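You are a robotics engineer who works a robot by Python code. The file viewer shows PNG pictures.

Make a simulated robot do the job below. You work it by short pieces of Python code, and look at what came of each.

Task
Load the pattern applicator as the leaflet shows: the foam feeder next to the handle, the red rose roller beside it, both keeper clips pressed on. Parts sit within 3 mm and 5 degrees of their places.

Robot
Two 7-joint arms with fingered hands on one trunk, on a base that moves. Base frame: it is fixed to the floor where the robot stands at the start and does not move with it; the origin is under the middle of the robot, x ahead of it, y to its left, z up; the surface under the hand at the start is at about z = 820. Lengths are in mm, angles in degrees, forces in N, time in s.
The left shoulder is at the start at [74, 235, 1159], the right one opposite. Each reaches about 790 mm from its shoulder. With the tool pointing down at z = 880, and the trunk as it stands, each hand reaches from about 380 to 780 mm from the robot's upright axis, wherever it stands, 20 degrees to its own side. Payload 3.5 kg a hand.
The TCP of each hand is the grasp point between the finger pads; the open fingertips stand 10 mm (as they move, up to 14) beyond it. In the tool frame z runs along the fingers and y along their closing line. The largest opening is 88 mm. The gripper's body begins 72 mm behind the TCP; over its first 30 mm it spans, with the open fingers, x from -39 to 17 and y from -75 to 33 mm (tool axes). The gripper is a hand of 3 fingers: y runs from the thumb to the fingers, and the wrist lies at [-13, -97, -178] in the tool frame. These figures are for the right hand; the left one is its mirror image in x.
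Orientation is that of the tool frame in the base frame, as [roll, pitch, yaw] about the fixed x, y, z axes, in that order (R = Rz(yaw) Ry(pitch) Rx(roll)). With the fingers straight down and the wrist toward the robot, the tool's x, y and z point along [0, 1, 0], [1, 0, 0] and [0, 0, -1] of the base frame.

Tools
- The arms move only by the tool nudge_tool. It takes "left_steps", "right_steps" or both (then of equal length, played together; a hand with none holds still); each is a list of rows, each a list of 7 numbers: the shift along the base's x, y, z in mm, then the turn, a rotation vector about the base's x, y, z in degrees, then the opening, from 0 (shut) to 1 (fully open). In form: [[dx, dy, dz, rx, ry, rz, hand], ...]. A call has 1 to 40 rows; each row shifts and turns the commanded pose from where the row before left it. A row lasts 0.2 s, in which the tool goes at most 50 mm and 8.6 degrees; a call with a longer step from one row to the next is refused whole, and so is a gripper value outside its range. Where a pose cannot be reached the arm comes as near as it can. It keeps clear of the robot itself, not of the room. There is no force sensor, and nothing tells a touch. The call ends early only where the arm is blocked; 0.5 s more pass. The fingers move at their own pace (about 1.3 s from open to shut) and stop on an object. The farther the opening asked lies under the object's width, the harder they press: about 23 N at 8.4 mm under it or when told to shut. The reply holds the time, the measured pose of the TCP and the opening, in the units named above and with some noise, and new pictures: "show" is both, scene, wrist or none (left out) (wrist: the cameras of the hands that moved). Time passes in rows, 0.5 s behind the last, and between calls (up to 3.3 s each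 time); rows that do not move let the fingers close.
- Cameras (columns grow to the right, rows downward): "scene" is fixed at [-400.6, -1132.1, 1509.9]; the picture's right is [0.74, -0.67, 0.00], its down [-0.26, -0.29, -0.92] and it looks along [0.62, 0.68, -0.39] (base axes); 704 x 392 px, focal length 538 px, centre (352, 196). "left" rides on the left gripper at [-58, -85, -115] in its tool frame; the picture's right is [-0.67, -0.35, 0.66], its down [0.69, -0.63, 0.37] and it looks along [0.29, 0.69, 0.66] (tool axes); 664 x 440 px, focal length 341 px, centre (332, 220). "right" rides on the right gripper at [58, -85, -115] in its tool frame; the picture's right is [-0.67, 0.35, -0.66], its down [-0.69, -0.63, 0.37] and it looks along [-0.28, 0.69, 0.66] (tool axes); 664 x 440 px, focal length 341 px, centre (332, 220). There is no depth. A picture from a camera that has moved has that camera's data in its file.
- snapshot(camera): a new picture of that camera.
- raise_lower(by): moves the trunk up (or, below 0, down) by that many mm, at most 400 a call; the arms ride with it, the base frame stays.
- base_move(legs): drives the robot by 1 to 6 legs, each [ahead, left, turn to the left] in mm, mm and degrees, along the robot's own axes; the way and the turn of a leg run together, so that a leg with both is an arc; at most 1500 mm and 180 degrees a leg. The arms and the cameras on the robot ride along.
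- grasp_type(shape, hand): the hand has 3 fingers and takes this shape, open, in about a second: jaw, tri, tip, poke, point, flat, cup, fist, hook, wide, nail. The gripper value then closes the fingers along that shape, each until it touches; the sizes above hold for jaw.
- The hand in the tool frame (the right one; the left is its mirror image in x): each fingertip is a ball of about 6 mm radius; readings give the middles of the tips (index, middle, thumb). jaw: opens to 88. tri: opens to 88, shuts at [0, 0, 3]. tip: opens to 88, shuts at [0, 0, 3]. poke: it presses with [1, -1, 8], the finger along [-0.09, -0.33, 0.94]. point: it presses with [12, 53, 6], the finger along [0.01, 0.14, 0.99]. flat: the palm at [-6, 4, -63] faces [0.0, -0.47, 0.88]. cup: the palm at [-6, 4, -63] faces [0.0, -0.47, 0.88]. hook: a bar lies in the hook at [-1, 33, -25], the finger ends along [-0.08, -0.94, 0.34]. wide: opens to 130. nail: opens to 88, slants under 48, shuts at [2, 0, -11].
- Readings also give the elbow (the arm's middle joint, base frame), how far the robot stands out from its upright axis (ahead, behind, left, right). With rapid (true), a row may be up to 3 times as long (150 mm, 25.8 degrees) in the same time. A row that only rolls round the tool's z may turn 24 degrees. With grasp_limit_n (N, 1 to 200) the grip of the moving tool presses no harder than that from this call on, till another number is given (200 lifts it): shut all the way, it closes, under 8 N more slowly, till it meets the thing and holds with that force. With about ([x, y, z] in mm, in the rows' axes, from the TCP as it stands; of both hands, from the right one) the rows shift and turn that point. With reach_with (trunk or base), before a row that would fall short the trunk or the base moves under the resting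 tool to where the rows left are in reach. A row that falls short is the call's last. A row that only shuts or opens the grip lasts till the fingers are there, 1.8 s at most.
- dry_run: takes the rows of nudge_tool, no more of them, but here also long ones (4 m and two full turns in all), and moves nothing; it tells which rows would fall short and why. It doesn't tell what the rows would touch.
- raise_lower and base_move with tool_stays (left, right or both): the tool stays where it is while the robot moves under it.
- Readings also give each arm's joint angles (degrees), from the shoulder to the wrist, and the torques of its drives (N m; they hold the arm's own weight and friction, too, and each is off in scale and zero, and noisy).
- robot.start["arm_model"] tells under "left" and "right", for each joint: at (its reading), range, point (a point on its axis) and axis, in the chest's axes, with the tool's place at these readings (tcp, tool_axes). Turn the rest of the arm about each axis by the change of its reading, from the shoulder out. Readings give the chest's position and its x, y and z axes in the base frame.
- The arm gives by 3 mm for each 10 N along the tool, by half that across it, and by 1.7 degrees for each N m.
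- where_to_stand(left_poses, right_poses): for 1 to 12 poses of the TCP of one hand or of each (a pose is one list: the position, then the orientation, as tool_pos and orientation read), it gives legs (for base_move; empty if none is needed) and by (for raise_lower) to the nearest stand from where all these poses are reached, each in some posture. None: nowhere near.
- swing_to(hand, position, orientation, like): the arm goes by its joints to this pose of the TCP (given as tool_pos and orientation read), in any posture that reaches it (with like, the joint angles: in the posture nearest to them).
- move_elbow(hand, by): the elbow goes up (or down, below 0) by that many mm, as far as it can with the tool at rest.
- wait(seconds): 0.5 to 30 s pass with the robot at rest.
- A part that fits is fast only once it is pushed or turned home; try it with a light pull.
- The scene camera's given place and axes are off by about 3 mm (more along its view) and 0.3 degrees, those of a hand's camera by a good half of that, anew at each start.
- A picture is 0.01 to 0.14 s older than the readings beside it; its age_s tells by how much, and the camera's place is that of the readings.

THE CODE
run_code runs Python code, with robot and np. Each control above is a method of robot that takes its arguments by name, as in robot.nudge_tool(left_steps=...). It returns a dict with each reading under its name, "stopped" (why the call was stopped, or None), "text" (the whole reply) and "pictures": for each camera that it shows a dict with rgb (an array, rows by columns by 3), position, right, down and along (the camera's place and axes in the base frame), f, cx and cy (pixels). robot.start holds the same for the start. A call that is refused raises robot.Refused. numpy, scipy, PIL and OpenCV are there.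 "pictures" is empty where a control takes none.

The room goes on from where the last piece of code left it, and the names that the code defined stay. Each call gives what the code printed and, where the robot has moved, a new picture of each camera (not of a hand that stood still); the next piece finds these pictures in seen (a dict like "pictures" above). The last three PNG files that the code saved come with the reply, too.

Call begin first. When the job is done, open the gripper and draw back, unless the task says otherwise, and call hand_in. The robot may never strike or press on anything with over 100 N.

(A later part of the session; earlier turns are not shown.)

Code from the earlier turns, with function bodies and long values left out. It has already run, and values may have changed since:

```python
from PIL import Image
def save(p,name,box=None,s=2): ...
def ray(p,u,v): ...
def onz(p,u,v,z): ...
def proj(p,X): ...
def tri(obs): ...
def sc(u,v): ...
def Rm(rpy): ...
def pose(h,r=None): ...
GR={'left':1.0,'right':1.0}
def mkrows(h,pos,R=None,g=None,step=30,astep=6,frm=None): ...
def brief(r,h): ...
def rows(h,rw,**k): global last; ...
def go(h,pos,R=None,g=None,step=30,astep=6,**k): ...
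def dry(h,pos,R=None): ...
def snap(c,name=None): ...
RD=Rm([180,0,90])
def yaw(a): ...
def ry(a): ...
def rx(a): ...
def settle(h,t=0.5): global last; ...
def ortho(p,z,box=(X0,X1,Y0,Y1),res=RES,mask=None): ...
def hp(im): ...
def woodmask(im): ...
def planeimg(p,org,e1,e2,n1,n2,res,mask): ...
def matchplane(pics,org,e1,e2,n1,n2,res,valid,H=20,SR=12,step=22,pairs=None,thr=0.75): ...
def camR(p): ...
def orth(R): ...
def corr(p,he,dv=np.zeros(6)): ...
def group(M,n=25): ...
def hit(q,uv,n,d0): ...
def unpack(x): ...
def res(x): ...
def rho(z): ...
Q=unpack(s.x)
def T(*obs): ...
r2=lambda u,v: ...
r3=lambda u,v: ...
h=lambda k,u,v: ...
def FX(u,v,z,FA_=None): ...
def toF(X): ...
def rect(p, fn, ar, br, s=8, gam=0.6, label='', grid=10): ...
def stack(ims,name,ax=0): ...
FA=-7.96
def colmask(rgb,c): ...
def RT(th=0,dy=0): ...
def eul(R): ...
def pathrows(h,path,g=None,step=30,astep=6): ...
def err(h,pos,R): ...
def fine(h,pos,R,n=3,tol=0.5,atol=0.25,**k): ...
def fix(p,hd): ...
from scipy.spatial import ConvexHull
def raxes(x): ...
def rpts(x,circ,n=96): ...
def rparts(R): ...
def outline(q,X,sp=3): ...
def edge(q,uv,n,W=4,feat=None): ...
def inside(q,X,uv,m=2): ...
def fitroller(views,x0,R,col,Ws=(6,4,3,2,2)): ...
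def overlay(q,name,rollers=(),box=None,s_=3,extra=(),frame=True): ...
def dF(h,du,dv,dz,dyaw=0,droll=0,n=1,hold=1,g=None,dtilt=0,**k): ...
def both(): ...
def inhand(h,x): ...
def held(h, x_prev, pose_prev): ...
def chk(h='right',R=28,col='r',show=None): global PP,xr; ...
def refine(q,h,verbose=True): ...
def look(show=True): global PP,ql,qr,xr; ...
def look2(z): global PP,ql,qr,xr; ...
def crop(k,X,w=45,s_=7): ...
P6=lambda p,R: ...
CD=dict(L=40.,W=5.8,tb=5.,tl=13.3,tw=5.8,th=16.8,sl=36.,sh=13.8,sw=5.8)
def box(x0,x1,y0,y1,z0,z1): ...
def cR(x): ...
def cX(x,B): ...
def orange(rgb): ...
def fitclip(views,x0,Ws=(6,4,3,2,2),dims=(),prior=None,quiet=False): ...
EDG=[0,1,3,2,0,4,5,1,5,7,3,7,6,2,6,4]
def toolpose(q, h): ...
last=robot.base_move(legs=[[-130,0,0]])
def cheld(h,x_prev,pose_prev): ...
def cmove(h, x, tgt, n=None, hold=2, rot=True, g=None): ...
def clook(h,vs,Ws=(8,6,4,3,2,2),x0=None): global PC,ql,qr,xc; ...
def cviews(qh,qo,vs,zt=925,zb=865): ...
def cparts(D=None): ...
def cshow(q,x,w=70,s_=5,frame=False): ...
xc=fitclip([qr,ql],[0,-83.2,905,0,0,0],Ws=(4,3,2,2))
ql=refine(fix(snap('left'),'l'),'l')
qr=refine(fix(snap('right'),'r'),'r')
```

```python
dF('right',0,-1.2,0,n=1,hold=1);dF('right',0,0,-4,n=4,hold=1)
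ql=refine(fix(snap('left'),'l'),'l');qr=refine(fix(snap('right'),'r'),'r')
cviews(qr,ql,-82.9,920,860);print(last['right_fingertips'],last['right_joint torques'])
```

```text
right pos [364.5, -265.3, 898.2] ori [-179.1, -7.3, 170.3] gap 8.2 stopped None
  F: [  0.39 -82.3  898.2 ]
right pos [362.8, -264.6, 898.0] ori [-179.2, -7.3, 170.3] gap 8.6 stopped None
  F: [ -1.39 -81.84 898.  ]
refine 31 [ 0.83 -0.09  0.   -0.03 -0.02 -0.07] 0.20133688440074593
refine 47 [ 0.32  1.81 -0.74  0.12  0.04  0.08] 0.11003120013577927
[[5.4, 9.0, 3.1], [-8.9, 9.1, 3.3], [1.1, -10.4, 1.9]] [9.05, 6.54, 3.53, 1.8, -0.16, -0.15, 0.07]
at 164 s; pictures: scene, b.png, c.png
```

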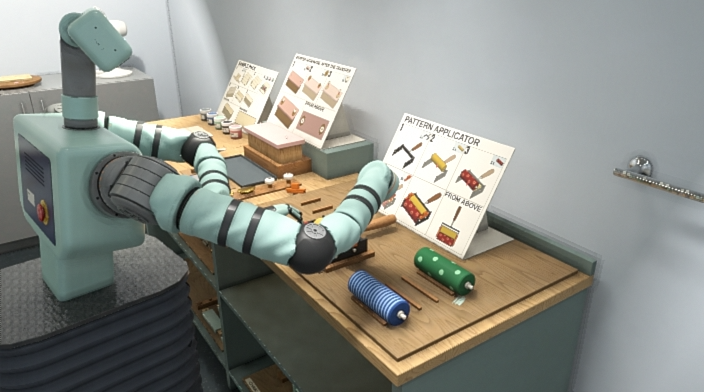

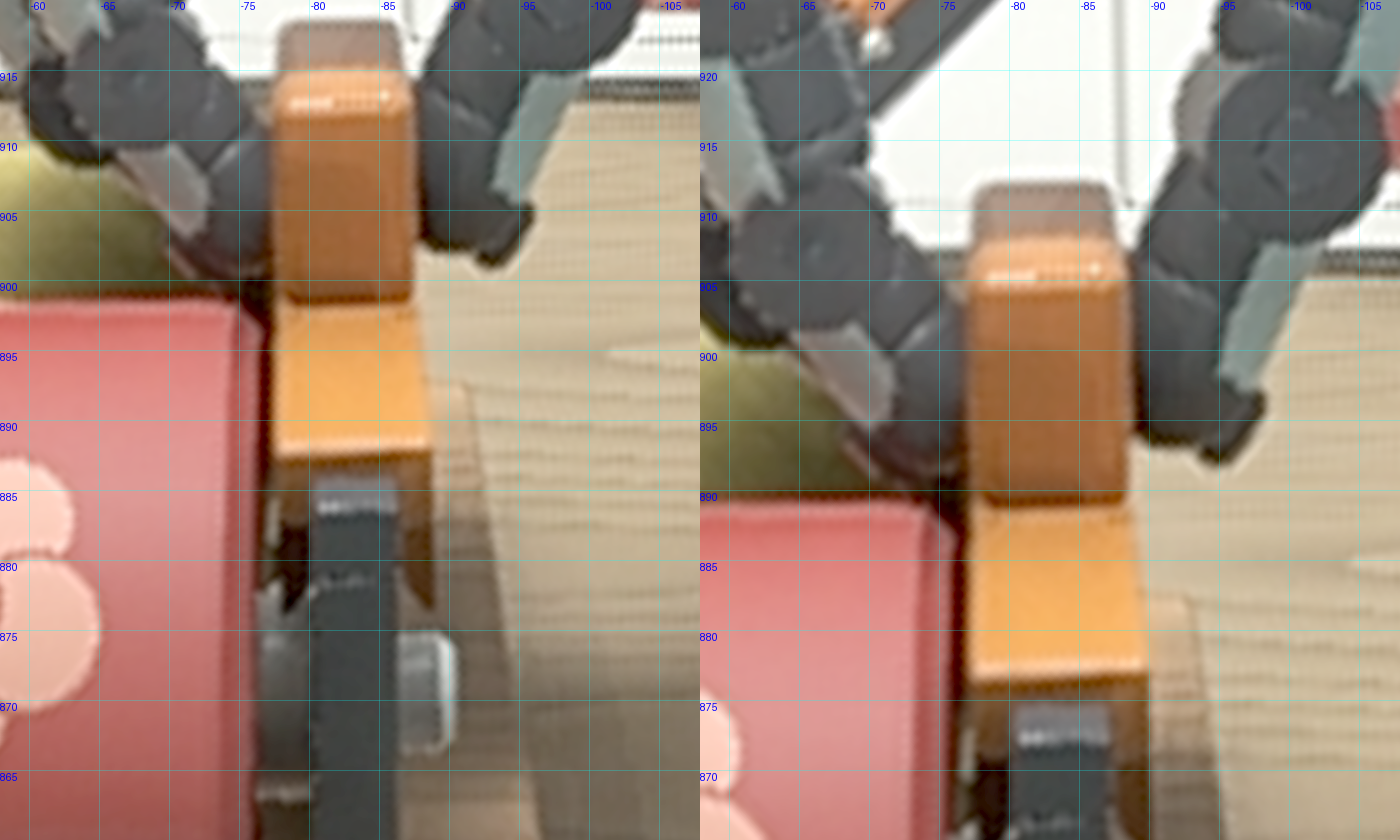

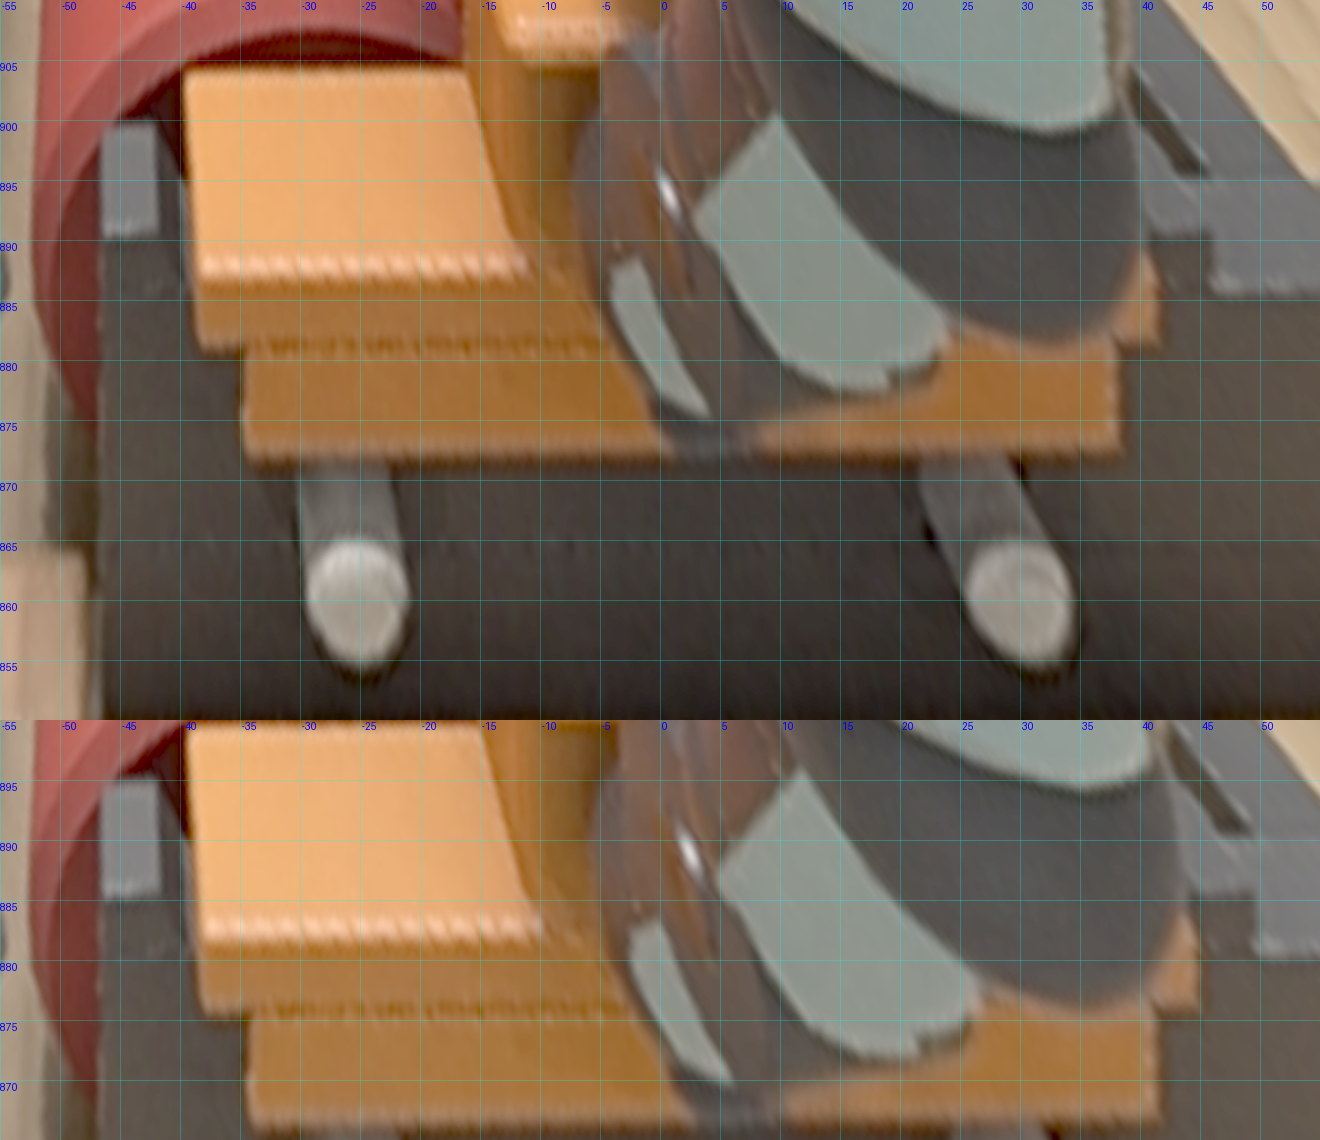

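```python
QL0=ql
def endview(q,vs): return rect(q,lambda a,b:FX(-40,a,b),(vs+10,vs-10),(920,870),s=16,gam=0.6,grid=5)
ims=[endview(ql,-83)]
for i in range(2):
    dF('right',0,0,-2,n=2,hold=1,grasp_limit_n=23);print(last['right_fingertips'],last['right_joint torques'])
    q=dict(QL0);q['rgb']=snap('left')['rgb'];ims.append(endview(q,-83))
stack(ims,'b.png',1)
```

```text
right pos [363.0, -264.3, 897.5] ori [-179.2, -7.2, 170.5] gap 7.6 stopped None
  F: [ -1.23 -81.51 897.5 ]
[[6.2, 8.6, 3.0], [-8.9, 9.1, 3.3], [1.1, -10.4, 1.9]] [7.47, 6.14, 2.46, 1.28, -0.49, -0.48, -0.04]
right pos [364.6, -266.0, 897.3] ori [-179.2, -7.2, 170.5] gap 7.6 stopped None
  F: [  0.59 -82.98 897.3 ]
[[6.2, 8.6, 3.0], [-8.9, 9.1, 3.3], [1.1, -10.4, 1.9]] [6.01, 6.21, 1.71, 0.54, -0.79, -0.66, -0.05]
at 165 s; pictures: scene, b.png
```

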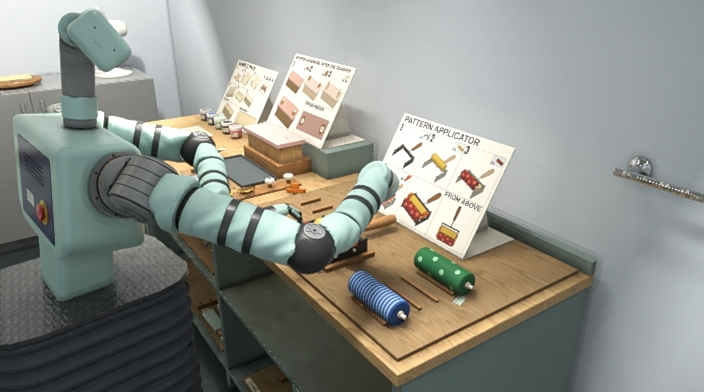

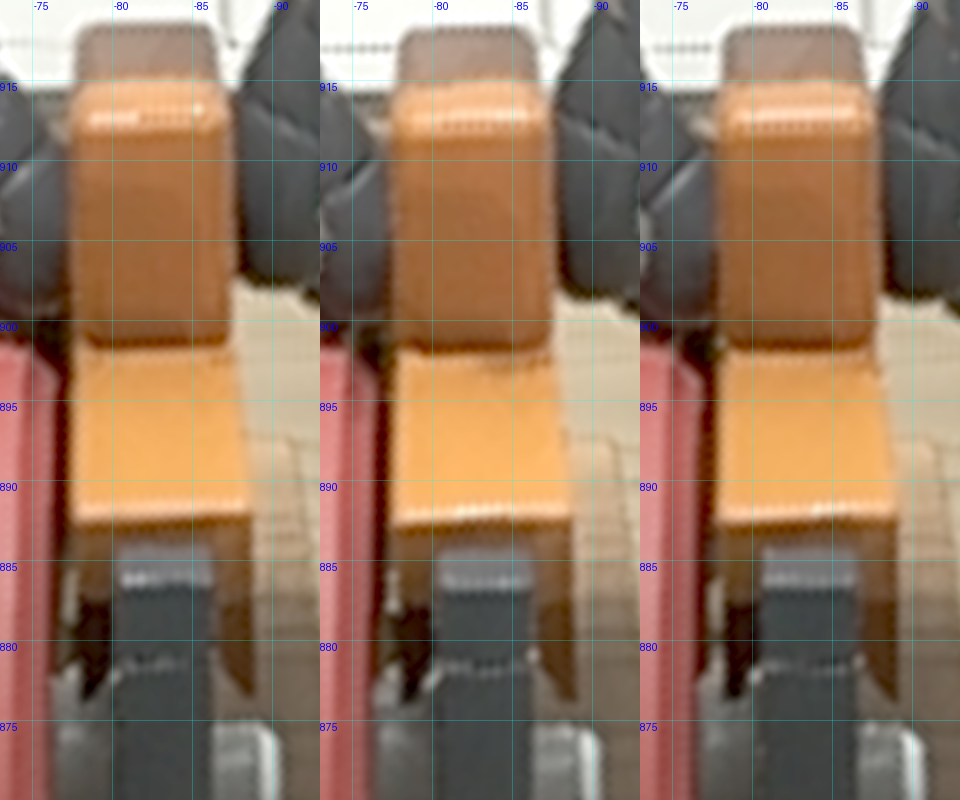

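```python
ims=[]
for dz in (6,2,2):
    dF('right',0,0,dz,n=2,hold=1);print(last['right_fingertips'],last['right_joint torques'])
    q=dict(QL0);q['rgb']=snap('left')['rgb'];ims.append(endview(q,-83))
stack(ims,'b.png',1)
```

```text
right pos [364.3, -266.1, 897.4] ori [-179.2, -7.5, 170.4] gap 7.5 stopped None
  F: [  0.3  -83.12 897.4 ]
[[6.2, 8.6, 3.0], [-8.9, 9.1, 3.3], [1.1, -10.4, 1.9]] [9.43, 9.45, 5.32, 1.44, -0.31, -0.21, 0.04]
right pos [364.0, -266.1, 897.5] ori [-179.2, -7.5, 170.4] gap 7.5 stopped None
  F: [  0.01 -83.16 897.5 ]
[[6.2, 8.6, 3.0], [-8.9, 9.1, 3.3], [1.1, -10.4, 1.9]] [12.34, 9.58, 7.04, 1.96, 0.12, 0.29, 0.08]
right pos [363.3, -264.7, 900.5] ori [-179.2, -7.3, 170.3] gap 7.0 stopped None
  F: [ -0.88 -81.87 900.5 ]
[[6.2, 8.6, 3.0], [-8.9, 9.1, 3.3], [1.1, -10.4, 1.9]] [12.83, 8.78, 6.81, 2.51, 0.48, 0.28, 0.15]
at 167 s; pictures: scene, right, b.png
```

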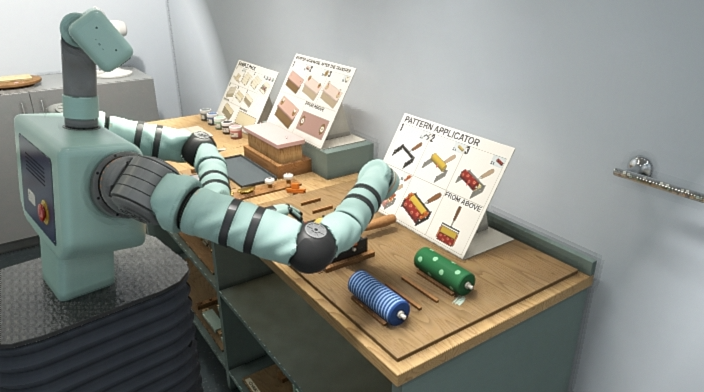

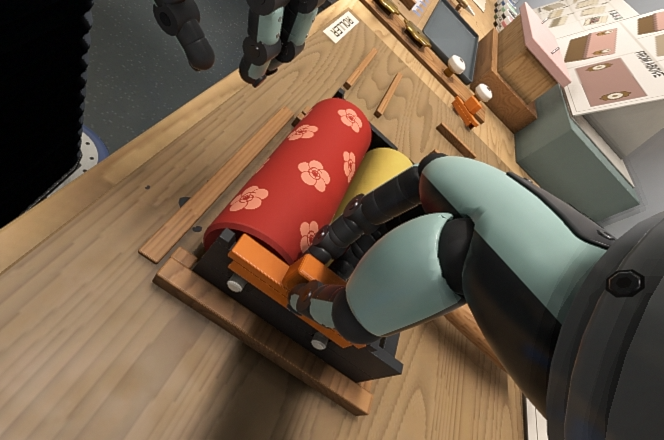

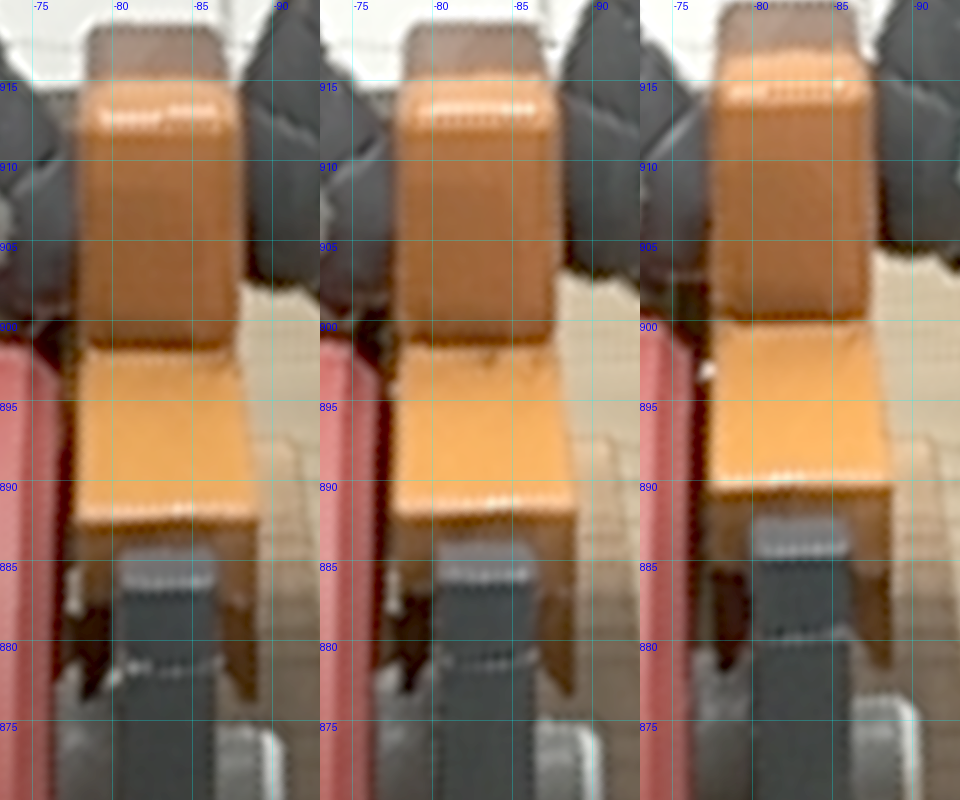

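```python
dF('right',0,0,-3,n=3,hold=1)
rows('right',[[0,0,0,0,0,0,0.2],[0,0,0,0,0,0,0.3],[0,0,0,0,0,0,0.3]])
dF('right',0,0,70,n=5,hold=0)
q=dict(QL0);q['rgb']=snap('left')['rgb'];stack([endview(q,-83)],'b.png')
go('right',[330,-400,1010],yaw(20)*RD,g=0.3)
go('left',FX(-95,100,1000),RT(20),g=0.4)
go('left',[400,200,1000],yaw(15)*RD);settle('left')
Q['l15']=refine(fix(snap('left'),'l'),'l')
go('left',[440,120,960],yaw(15)*RD);settle('left')
Q['l16']=refine(fix(snap('left'),'l'),'l')
```

```text
right pos [362.3, -264.9, 899.2] ori [-179.2, -7.4, 170.4] gap 7.0 stopped None
  F: [ -1.84 -82.2  899.2 ]
right pos [362.6, -264.6, 898.9] ori [-179.1, -7.4, 170.4] gap 26.1 stopped None
right pos [362.7, -265.6, 966.0] ori [-179.1, -7.4, 170.2] gap 26.1 stopped None
  F: [ -1.35 -82.84 966.  ]
right pos [331.7, -399.3, 1011.6] ori [-179.9, 0.4, 110.1] gap 26.0 stopped None
left pos [296.3, -71.4, 999.9] ori [159.9, -0.1, 81.9] gap 34.0 stopped None
left pos [398.2, 198.9, 1001.0] ori [-179.9, -0.1, 105.1] gap 34.0 stopped None
left pos [398.2, 198.7, 1001.1] ori [180.0, -0.2, 105.1] gap 34.0 stopped None
refine 143 [ 0.81 -0.02 -0.44  0.01 -0.05 -0.04] 0.057278534620820665
left pos [440.5, 118.6, 959.0] ori [-180.0, -0.1, 105.1] gap 34.0 stopped None
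left pos [441.2, 118.4, 959.7] ori [179.9, 0.0, 105.1] gap 34.0 stopped None
refine 214 [-0.17 -1.02 -1.2  -0.03  0.06  0.03] 0.08662045647700012
at 180 s; pictures: scene, right, left, b.png
```

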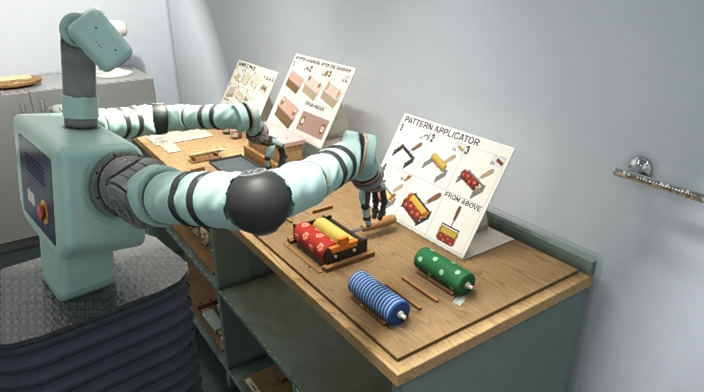

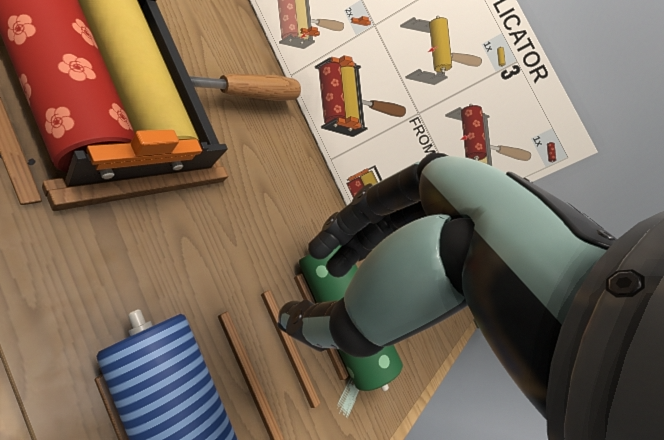

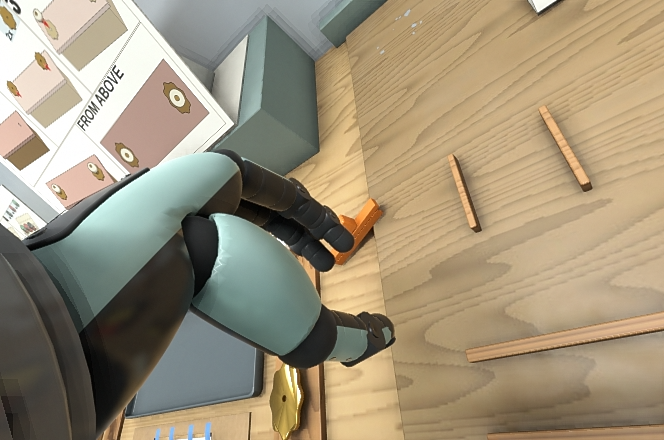

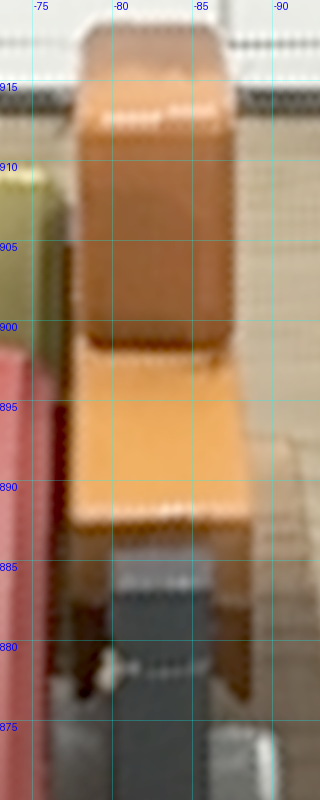

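```python
x0=np.r_[toF([557.5,185.5,839.3]),106.4-FA,8.5,0]
xc2=fitclip([Q[k] for k in ['l3','l4','l14','l15','r15','l0','l1','l2','l16']],x0,Ws=(4,3,2,2))
stack([np.concatenate([cshow(Q[k],xc2,55,5) for k in ['l3','l4']],1),np.concatenate([cshow(Q[k],xc2,55,5) for k in ['l15','r15']],1)],'a.png')
Rc=cR(xc2);print(Rc.as_matrix(),cX(xc2,[[0,0,9],[35.7,0,-13.8],[-35.7,0,-13.8]]))
print(T(h('l3',764,548),h('l4',690,383),('l14',385,262)),T(h('l3',824,688),h('l4',706,524),('l14',412,323)))
```

```text
clip u,v,z,yaw,pitch,roll [129.15 391.72 841.06 112.33  11.4    5.56] med 0.24 n 824 base [557.66 186.32 841.06]
[[-0.24 -0.97  0.04]
 [ 0.95 -0.23  0.21]
 [-0.2   0.09  0.98]] [[558.07 188.25 849.85]
 [548.36 217.25 820.54]
 [565.73 149.45 834.66]]
[590.8 270.6 860.7] 0.4
[521.7 281.1 859. ] 0.5
[590.75 270.63 860.68] [521.72 281.11 859.02]
at 180 s; pictures: a.png
```

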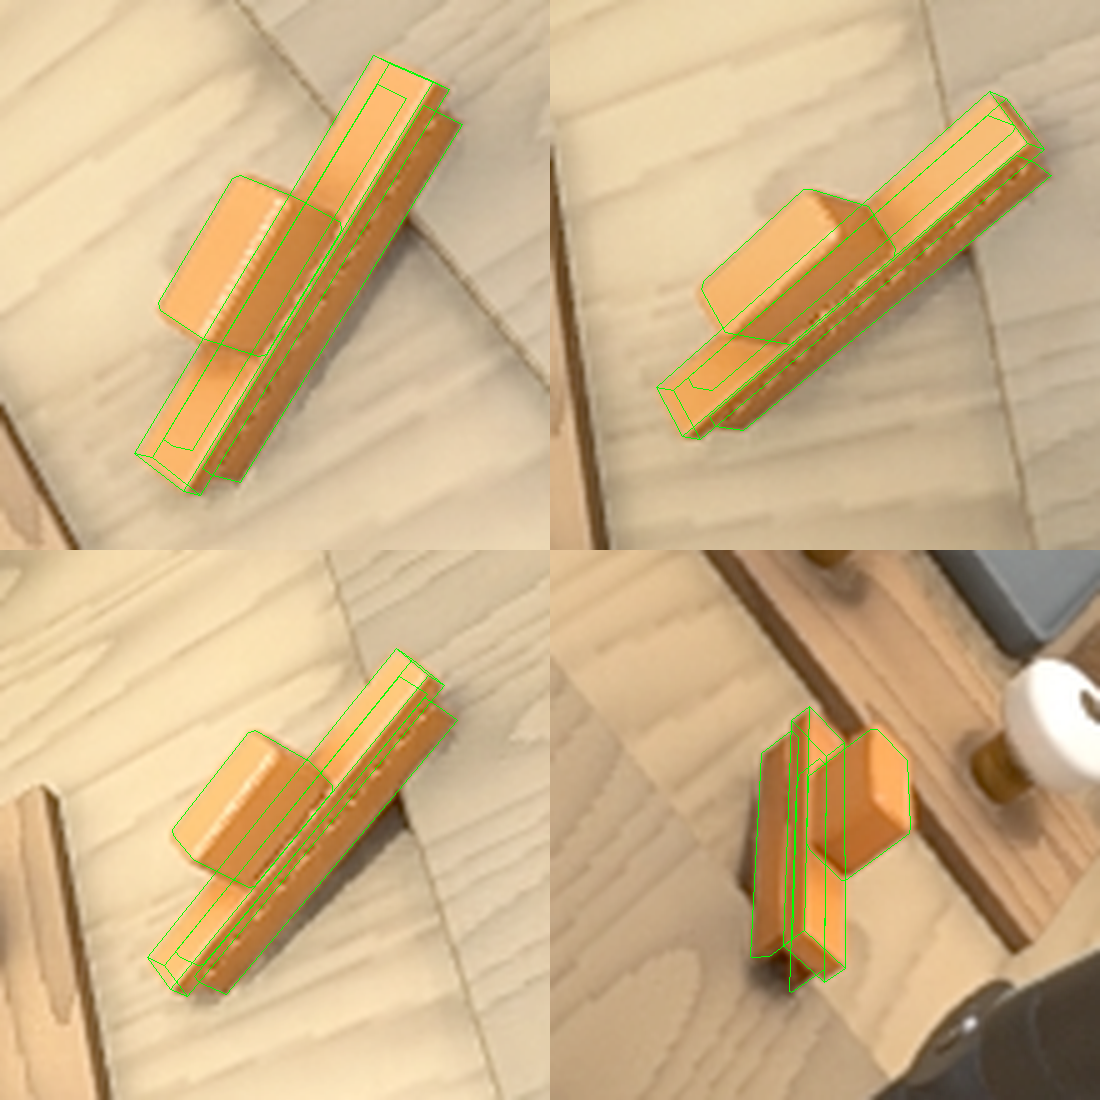

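```python
RP2=Rc*rx(180);PG2=cX(xc2,[-1.5,0,12.]);print(PG2,eul(RP2))
print(robot.where_to_stand(left_poses=[P6(PG2,RP2),P6(PG2+[0,0,80],RP2)])['text'])
print(robot.where_to_stand(left_poses=[P6(FX(0,83,897),RT(0,-90)),P6(FX(0,83,960),RT(0,-90))],right_poses=[P6(FX(-95,25,920),RT(35))])['text'])
print(robot.dry_run(left_steps=pathrows('left',[(PG2+[0,0,80],RP2),(PG2,RP2)]))['text'])
print(robot.dry_run(left_steps=pathrows('left',[(FX(0,83,970),RT(0,-90)),(FX(0,83,895),RT(0,-90))]))['text'])
```

```text
[558.57 187.47 853.07] [np.float64(-174.44444603824263), np.float64(11.404105569548937), np.float64(104.37278195285973)]
legs: [[75.0, 0.0, 0.0]]
by: 0.0
legs: [[75.0, -75.0, 0.0]]
by: 0.0
every row is in reach
left fingertips at the last pose, as now bent (base frame): [[583.0, 189.0, 846.0], [579.0, 202.0, 844.0], [535.0, 183.0, 851.0]]
every row is in reach
left fingertips at the last pose, as now bent (base frame): [[377.0, -124.0, 888.0], [391.0, -126.0, 889.0], [389.0, -77.0, 890.0]]
at 180 s; pictures: scene
```

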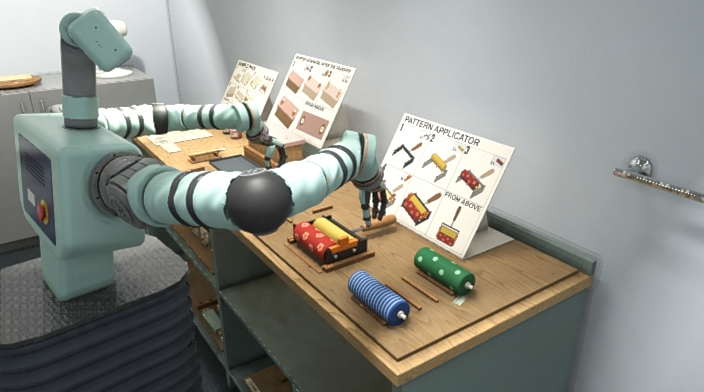

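```python
last=robot.base_move(legs=[[60,0,0]]);brief(last,'left')
zc=Rc.apply([0,0,1.])
go('left',PG2+zc*60,RP2,g=0.36,step=20);settle('left')
go('left',PG2+zc*28,RP2,step=10);settle('left')
q=refine(fix(snap('left'),'l'),'l');pt,Rt=toolpose(q,'left');print(pt,eul(Rt),last['left_elbow'])
x_=fitclip([q],xc2,Ws=(4,3,2,2),prior=[.3,.3,1,.3,.3,.3]);stack([cshow(q,xc2,110,5)],'a.png')
```

```text
left pos [498.7, 119.6, 958.3] ori [179.9, 0.0, 105.1] gap 34.0 stopped None
left pos [561.7, 201.5, 910.5] ori [-174.6, 11.3, 104.3] gap 31.5 stopped None
left pos [561.4, 201.1, 910.6] ori [-174.5, 11.3, 104.3] gap 31.5 stopped None
left pos [559.1, 192.1, 880.8] ori [-174.6, 11.2, 104.3] gap 31.5 stopped None
left pos [559.0, 192.0, 880.9] ori [-174.5, 11.3, 104.3] gap 31.5 stopped None
refine 78 [ 0.76 -1.02 -0.6  -0.03  0.05  0.06] 0.09630401636374586
[558.86 191.85 880.54] [np.float64(-174.3910829615026), np.float64(11.45494937950768), np.float64(104.3123280856207)] [232.0, 385.9, 1058.2]
clip u,v,z,yaw,pitch,roll [129.37 391.77 840.93 112.33  10.86   5.39] med 0.17 n 130 base [557.88 186.34 840.93]
at 185 s; pictures: scene, right, left, a.png
```

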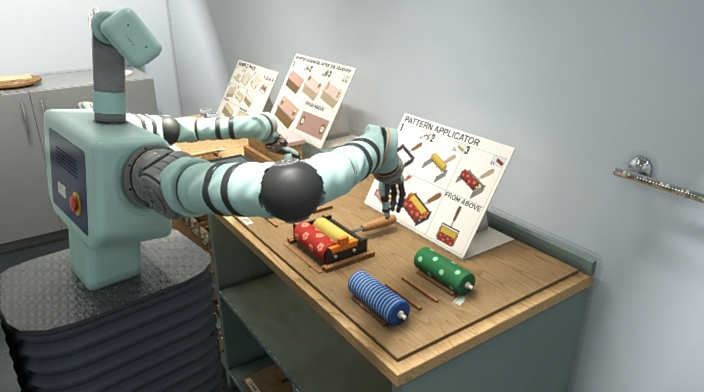

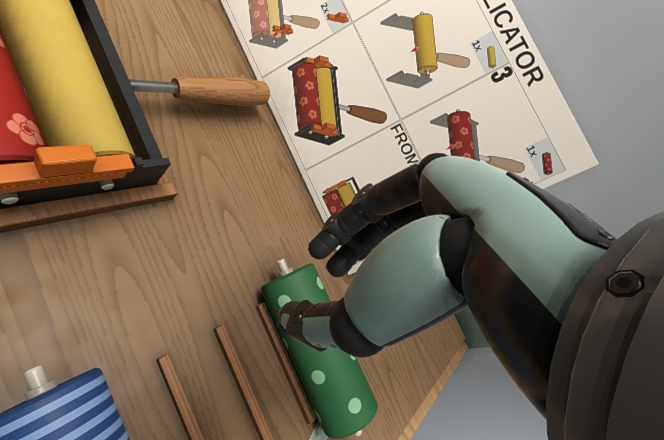

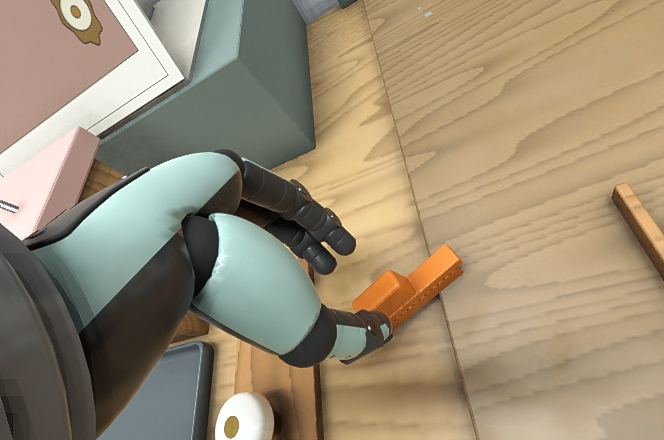

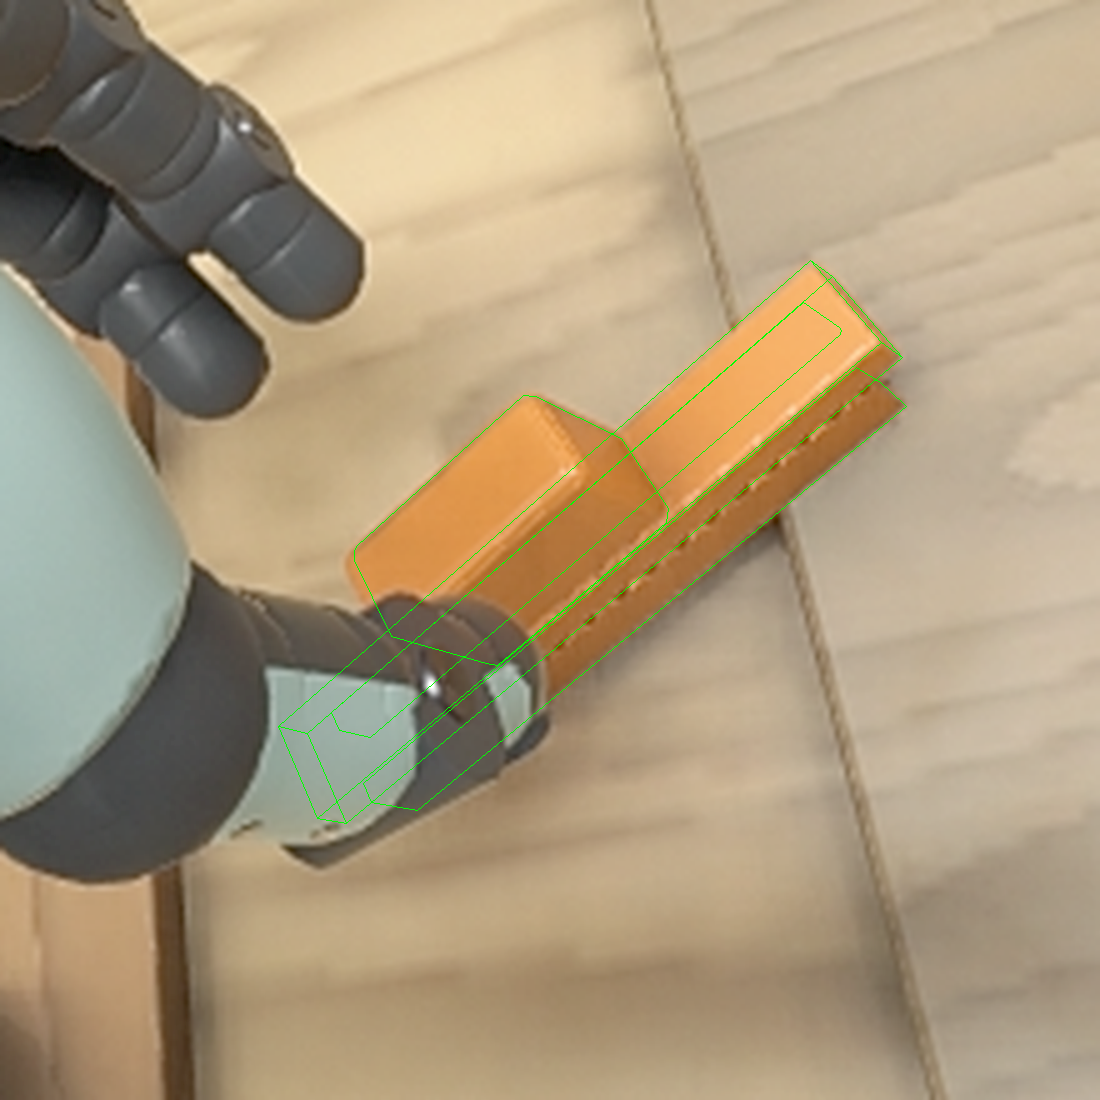

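```python
def gotrue(h,pos,R,n=4,hold=1):
    q=refine(fix(snap(h),h),h);pt,Rt=toolpose(q,h);d=np.array(pos)-pt;rv=(R*Rt.inv()).as_rotvec(degrees=True);g=GR[h]
    rows(h,[list(map(float,list(d/n)+list(rv/n)+[g]))]*n+[[0,0,0,0,0,0,g]]*hold)
    q=refine(fix(snap(h),h),h);pt,Rt=toolpose(q,h);print('residual in tool axes',R.inv().apply(np.array(pos)-pt),(R*Rt.inv()).as_rotvec(degrees=True));return q
q=gotrue('left',PG2,RP2);print(last['left_fingertips'])
stack([cshow(q,xc2,110,5)],'a.png')
```

```text
refine 77 [ 0.77 -1.03 -0.6  -0.03  0.05  0.06] 0.09134081649841619
left pos [559.5, 188.3, 852.5] ori [-174.5, 11.2, 104.3] gap 31.5 stopped None
refine 62 [ 0.3  -0.03 -1.02  0.04  0.05  0.02] 0.13541898453064505
residual in tool axes [-0.66 -1.24 -0.13] [-0.01  0.07  0.02]
[[-5.0, 21.8, 3.8], [8.1, 21.9, 3.6], [0.4, -23.0, 2.0]]
at 187 s; pictures: scene, left, a.png
```

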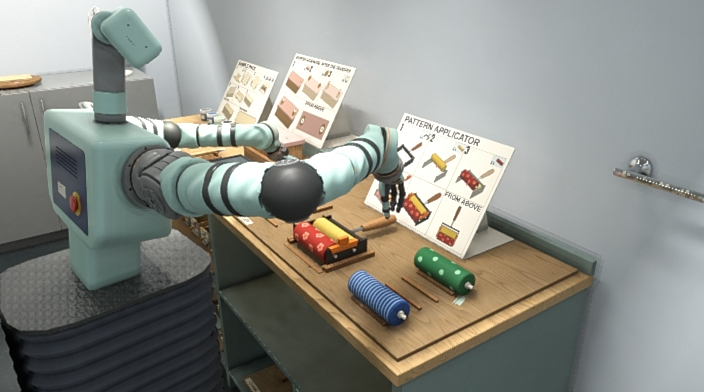

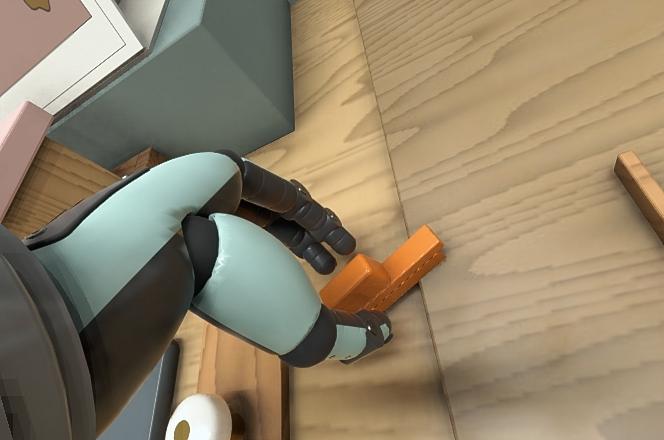

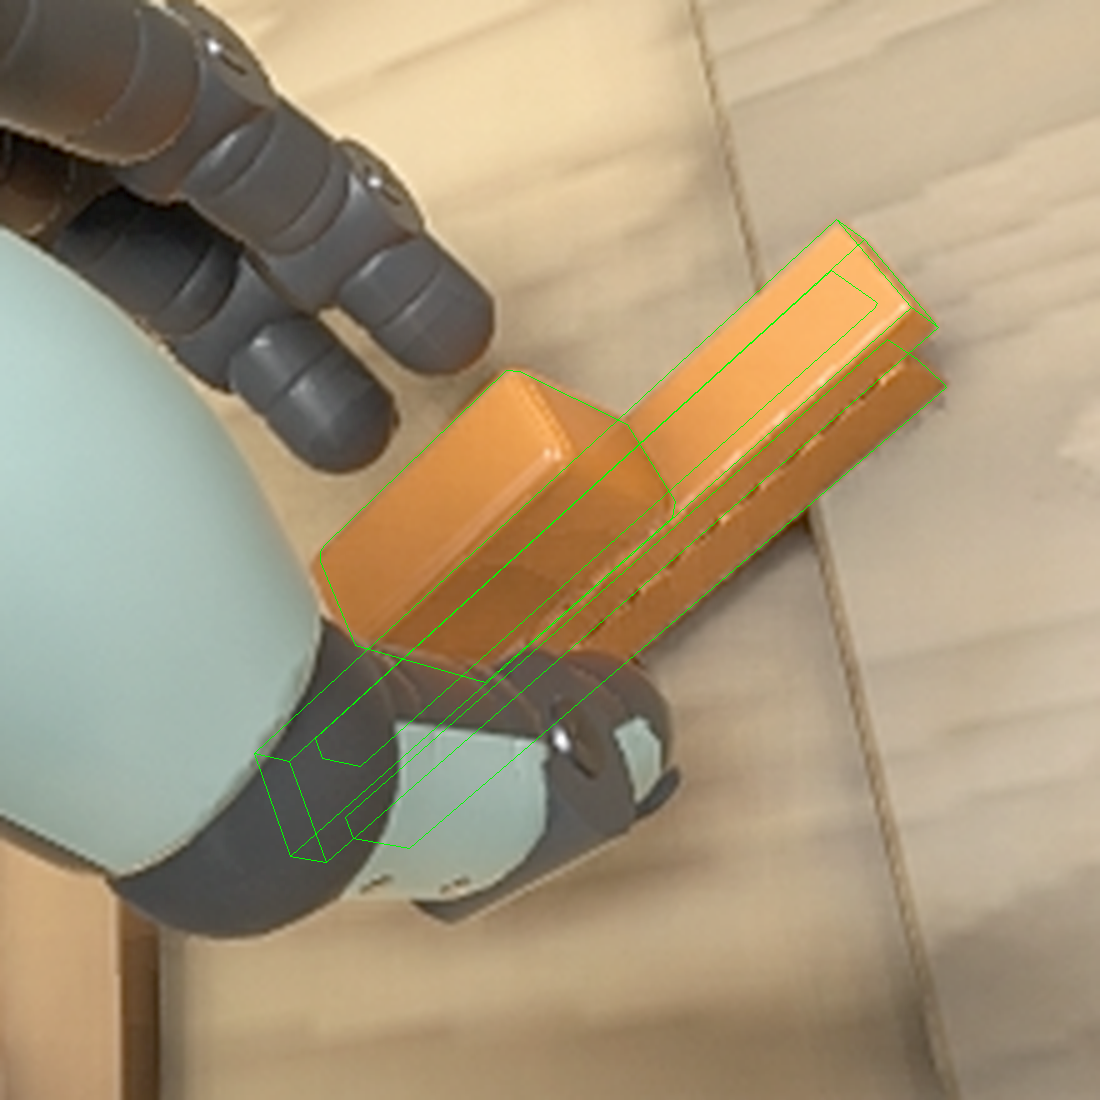

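```python
d=RP2.apply([-0.4,-0.4,0]);rows('left',[[d[0],d[1],d[2],0,0,0,0.36],[0,0,0,0,0,0,0.22]])
rows('left',[[0,0,0,0,0,0,0.0],[0,0,0,0,0,0,0.0]],grasp_limit_n=15);print(last['left_fingertips'])
PC=pose('left');xc=xc2
rows('left',[[0,0,4,0,0,0,0]]*2+[[0,0,8,0,0,0,0]]*2);print(last['left_fingertips'])
q=refine(fix(snap('left'),'l'),'l')
xc=fitclip([q],cheld('left',xc,PC),Ws=(8,6,4,3,2,2));PC=pose('left');stack([cshow(q,xc,110,5)],'a.png')
```

```text
left pos [559.7, 187.7, 853.5] ori [-174.5, 11.3, 104.3] gap 21.3 stopped None
left pos [559.7, 187.7, 853.4] ori [-174.5, 11.3, 104.3] gap 7.1 stopped None
[[-4.9, 8.0, 3.3], [10.0, 8.0, 3.1], [0.1, -11.3, 2.3]]
left pos [559.6, 187.3, 877.6] ori [-174.6, 11.3, 104.3] gap 6.7 stopped None
[[-5.3, 8.2, 3.4], [8.9, 7.9, 2.9], [0.1, -11.3, 2.3]]
refine 87 [-0.18 -0.47  0.04 -0.02  0.16 -0.05] 0.10260214519558986
clip u,v,z,yaw,pitch,roll [129.01 390.88 865.17 111.44  10.82   7.8 ] med 0.22 n 167 base [557.4  185.51 865.17]
at 190 s; pictures: scene, left, a.png
```

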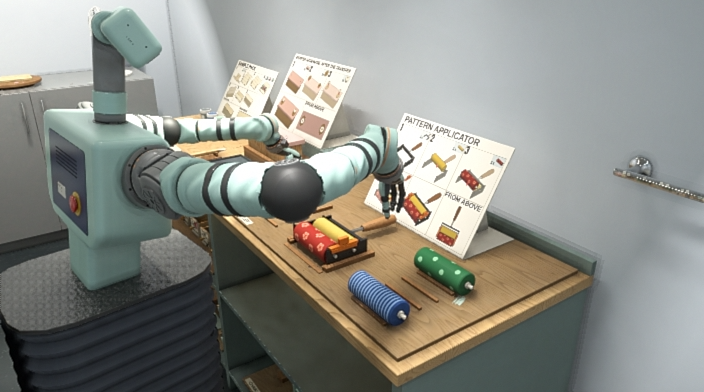

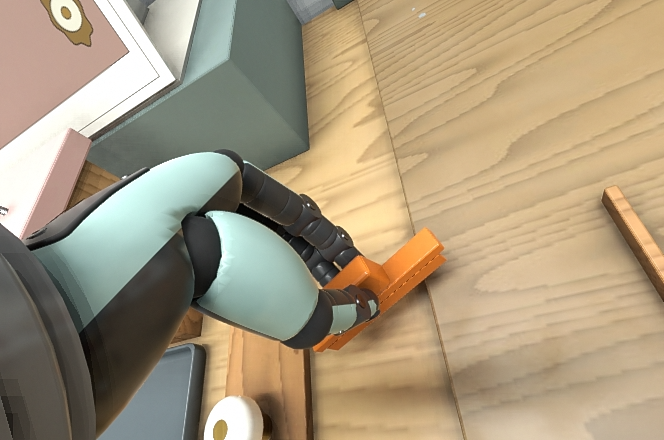

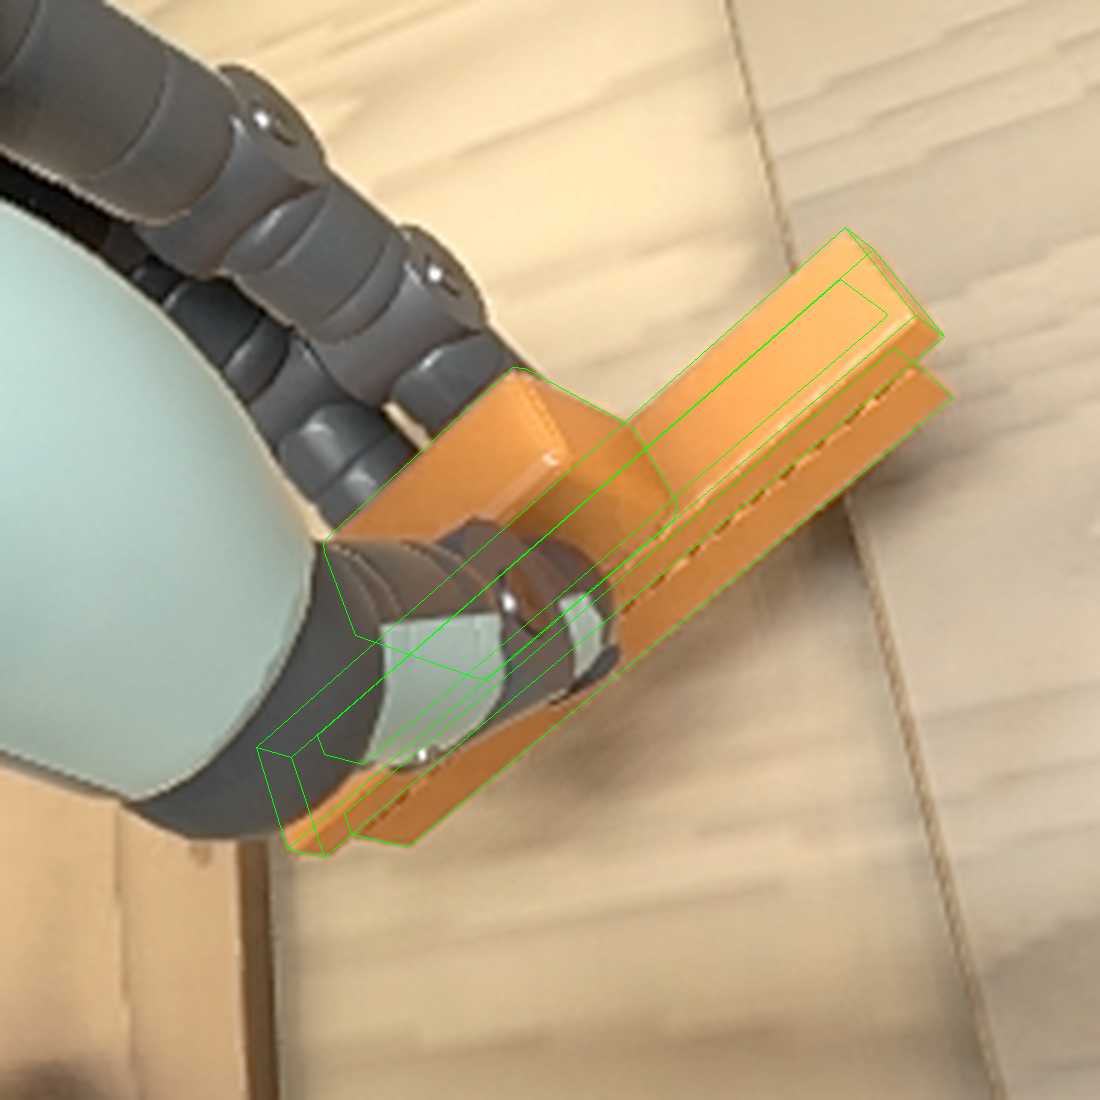

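```python
go('left',[545,175,970],RP2,step=20)
go('left',[470,60,975],RT(0,-45),astep=5)
last=robot.base_move(legs=[[-45,-60,0]]);brief(last,'left')
go('left',FX(0,83,960),RT(0,-90),astep=5);print(last['left_joint angles'],last['left_elbow'],last['robot x, y, heading'])
print(robot.dry_run(right_steps=pathrows('right',[(FX(-95,-120,1000),RT(20)),(FX(-95,25,985),RT(35)),(FX(-95,25,920),RT(35))]))['text'])
print(robot.dry_run(left_steps=pathrows('left',[(FX(0,83,890),RT(0,-90))]))['text'])
```

```text
left pos [543.0, 175.3, 968.6] ori [-174.1, 11.5, 104.5] gap 6.5 stopped None
left pos [471.5, 60.0, 977.1] ori [179.8, 0.2, 37.0] gap 5.9 stopped None
left pos [427.7, -2.5, 978.3] ori [180.0, 0.3, 37.0] gap 5.9 stopped None
left pos [385.2, -101.4, 959.3] ori [179.6, 0.1, -8.1] gap 5.9 stopped None
[76.7, 26.0, -46.0, 76.6, 118.4, -93.2, -12.6] [234.0, 215.7, 1067.9] [-129.5, -63.0, -0.2]
right hand would fall short: row 5, 6, 7, 8, 9, 10, 11, 12 (row 5: joint 4 at its end (1 is at the shoulder); short by 12.0 mm and 2.0 degrees; another posture of the arm reaches the last pose; with reach_with the robot looks for a place from which the rows are in reach)
right fingertips at the last pose, as now bent (base frame): [[303.0, -145.0, 928.0], [301.0, -159.0, 928.0], [271.0, -146.0, 907.0]]
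every row is in reach
left fingertips at the last pose, as now bent (base frame): [[381.0, -107.0, 885.0], [395.0, -109.0, 887.0], [388.0, -89.0, 888.0]]
at 199 s; pictures: scene, right, left
```

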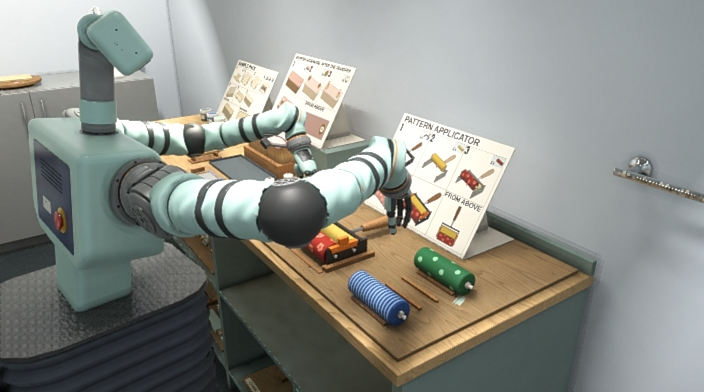

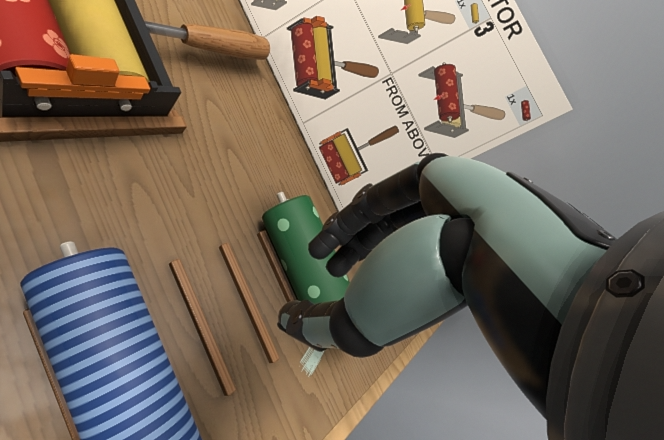

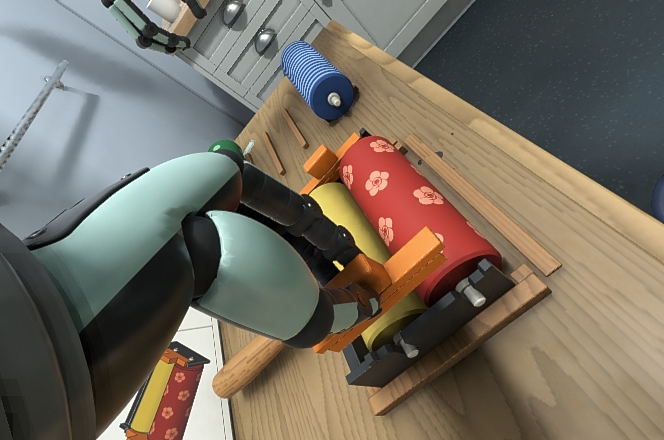

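```python
for path in ([(FX(-40,-60,975),RT(10)),(FX(-75,10,950),RT(25)),(FX(-90,25,920),RT(35))],
             [(FX(-40,-60,975),RT(10)),(FX(-75,10,950),RT(25)),(FX(-85,25,925),RT(30))]):
    print(robot.dry_run(right_steps=pathrows('right',path))['text'])
```

```text
every row is in reach
right fingertips at the last pose, as now bent (base frame): [[308.0, -146.0, 928.0], [306.0, -159.0, 928.0], [276.0, -146.0, 907.0]]
every row is in reach
right fingertips at the last pose, as now bent (base frame): [[314.0, -147.0, 932.0], [312.0, -160.0, 932.0], [280.0, -147.0, 913.0]]
at 199 s; pictures: scene
```

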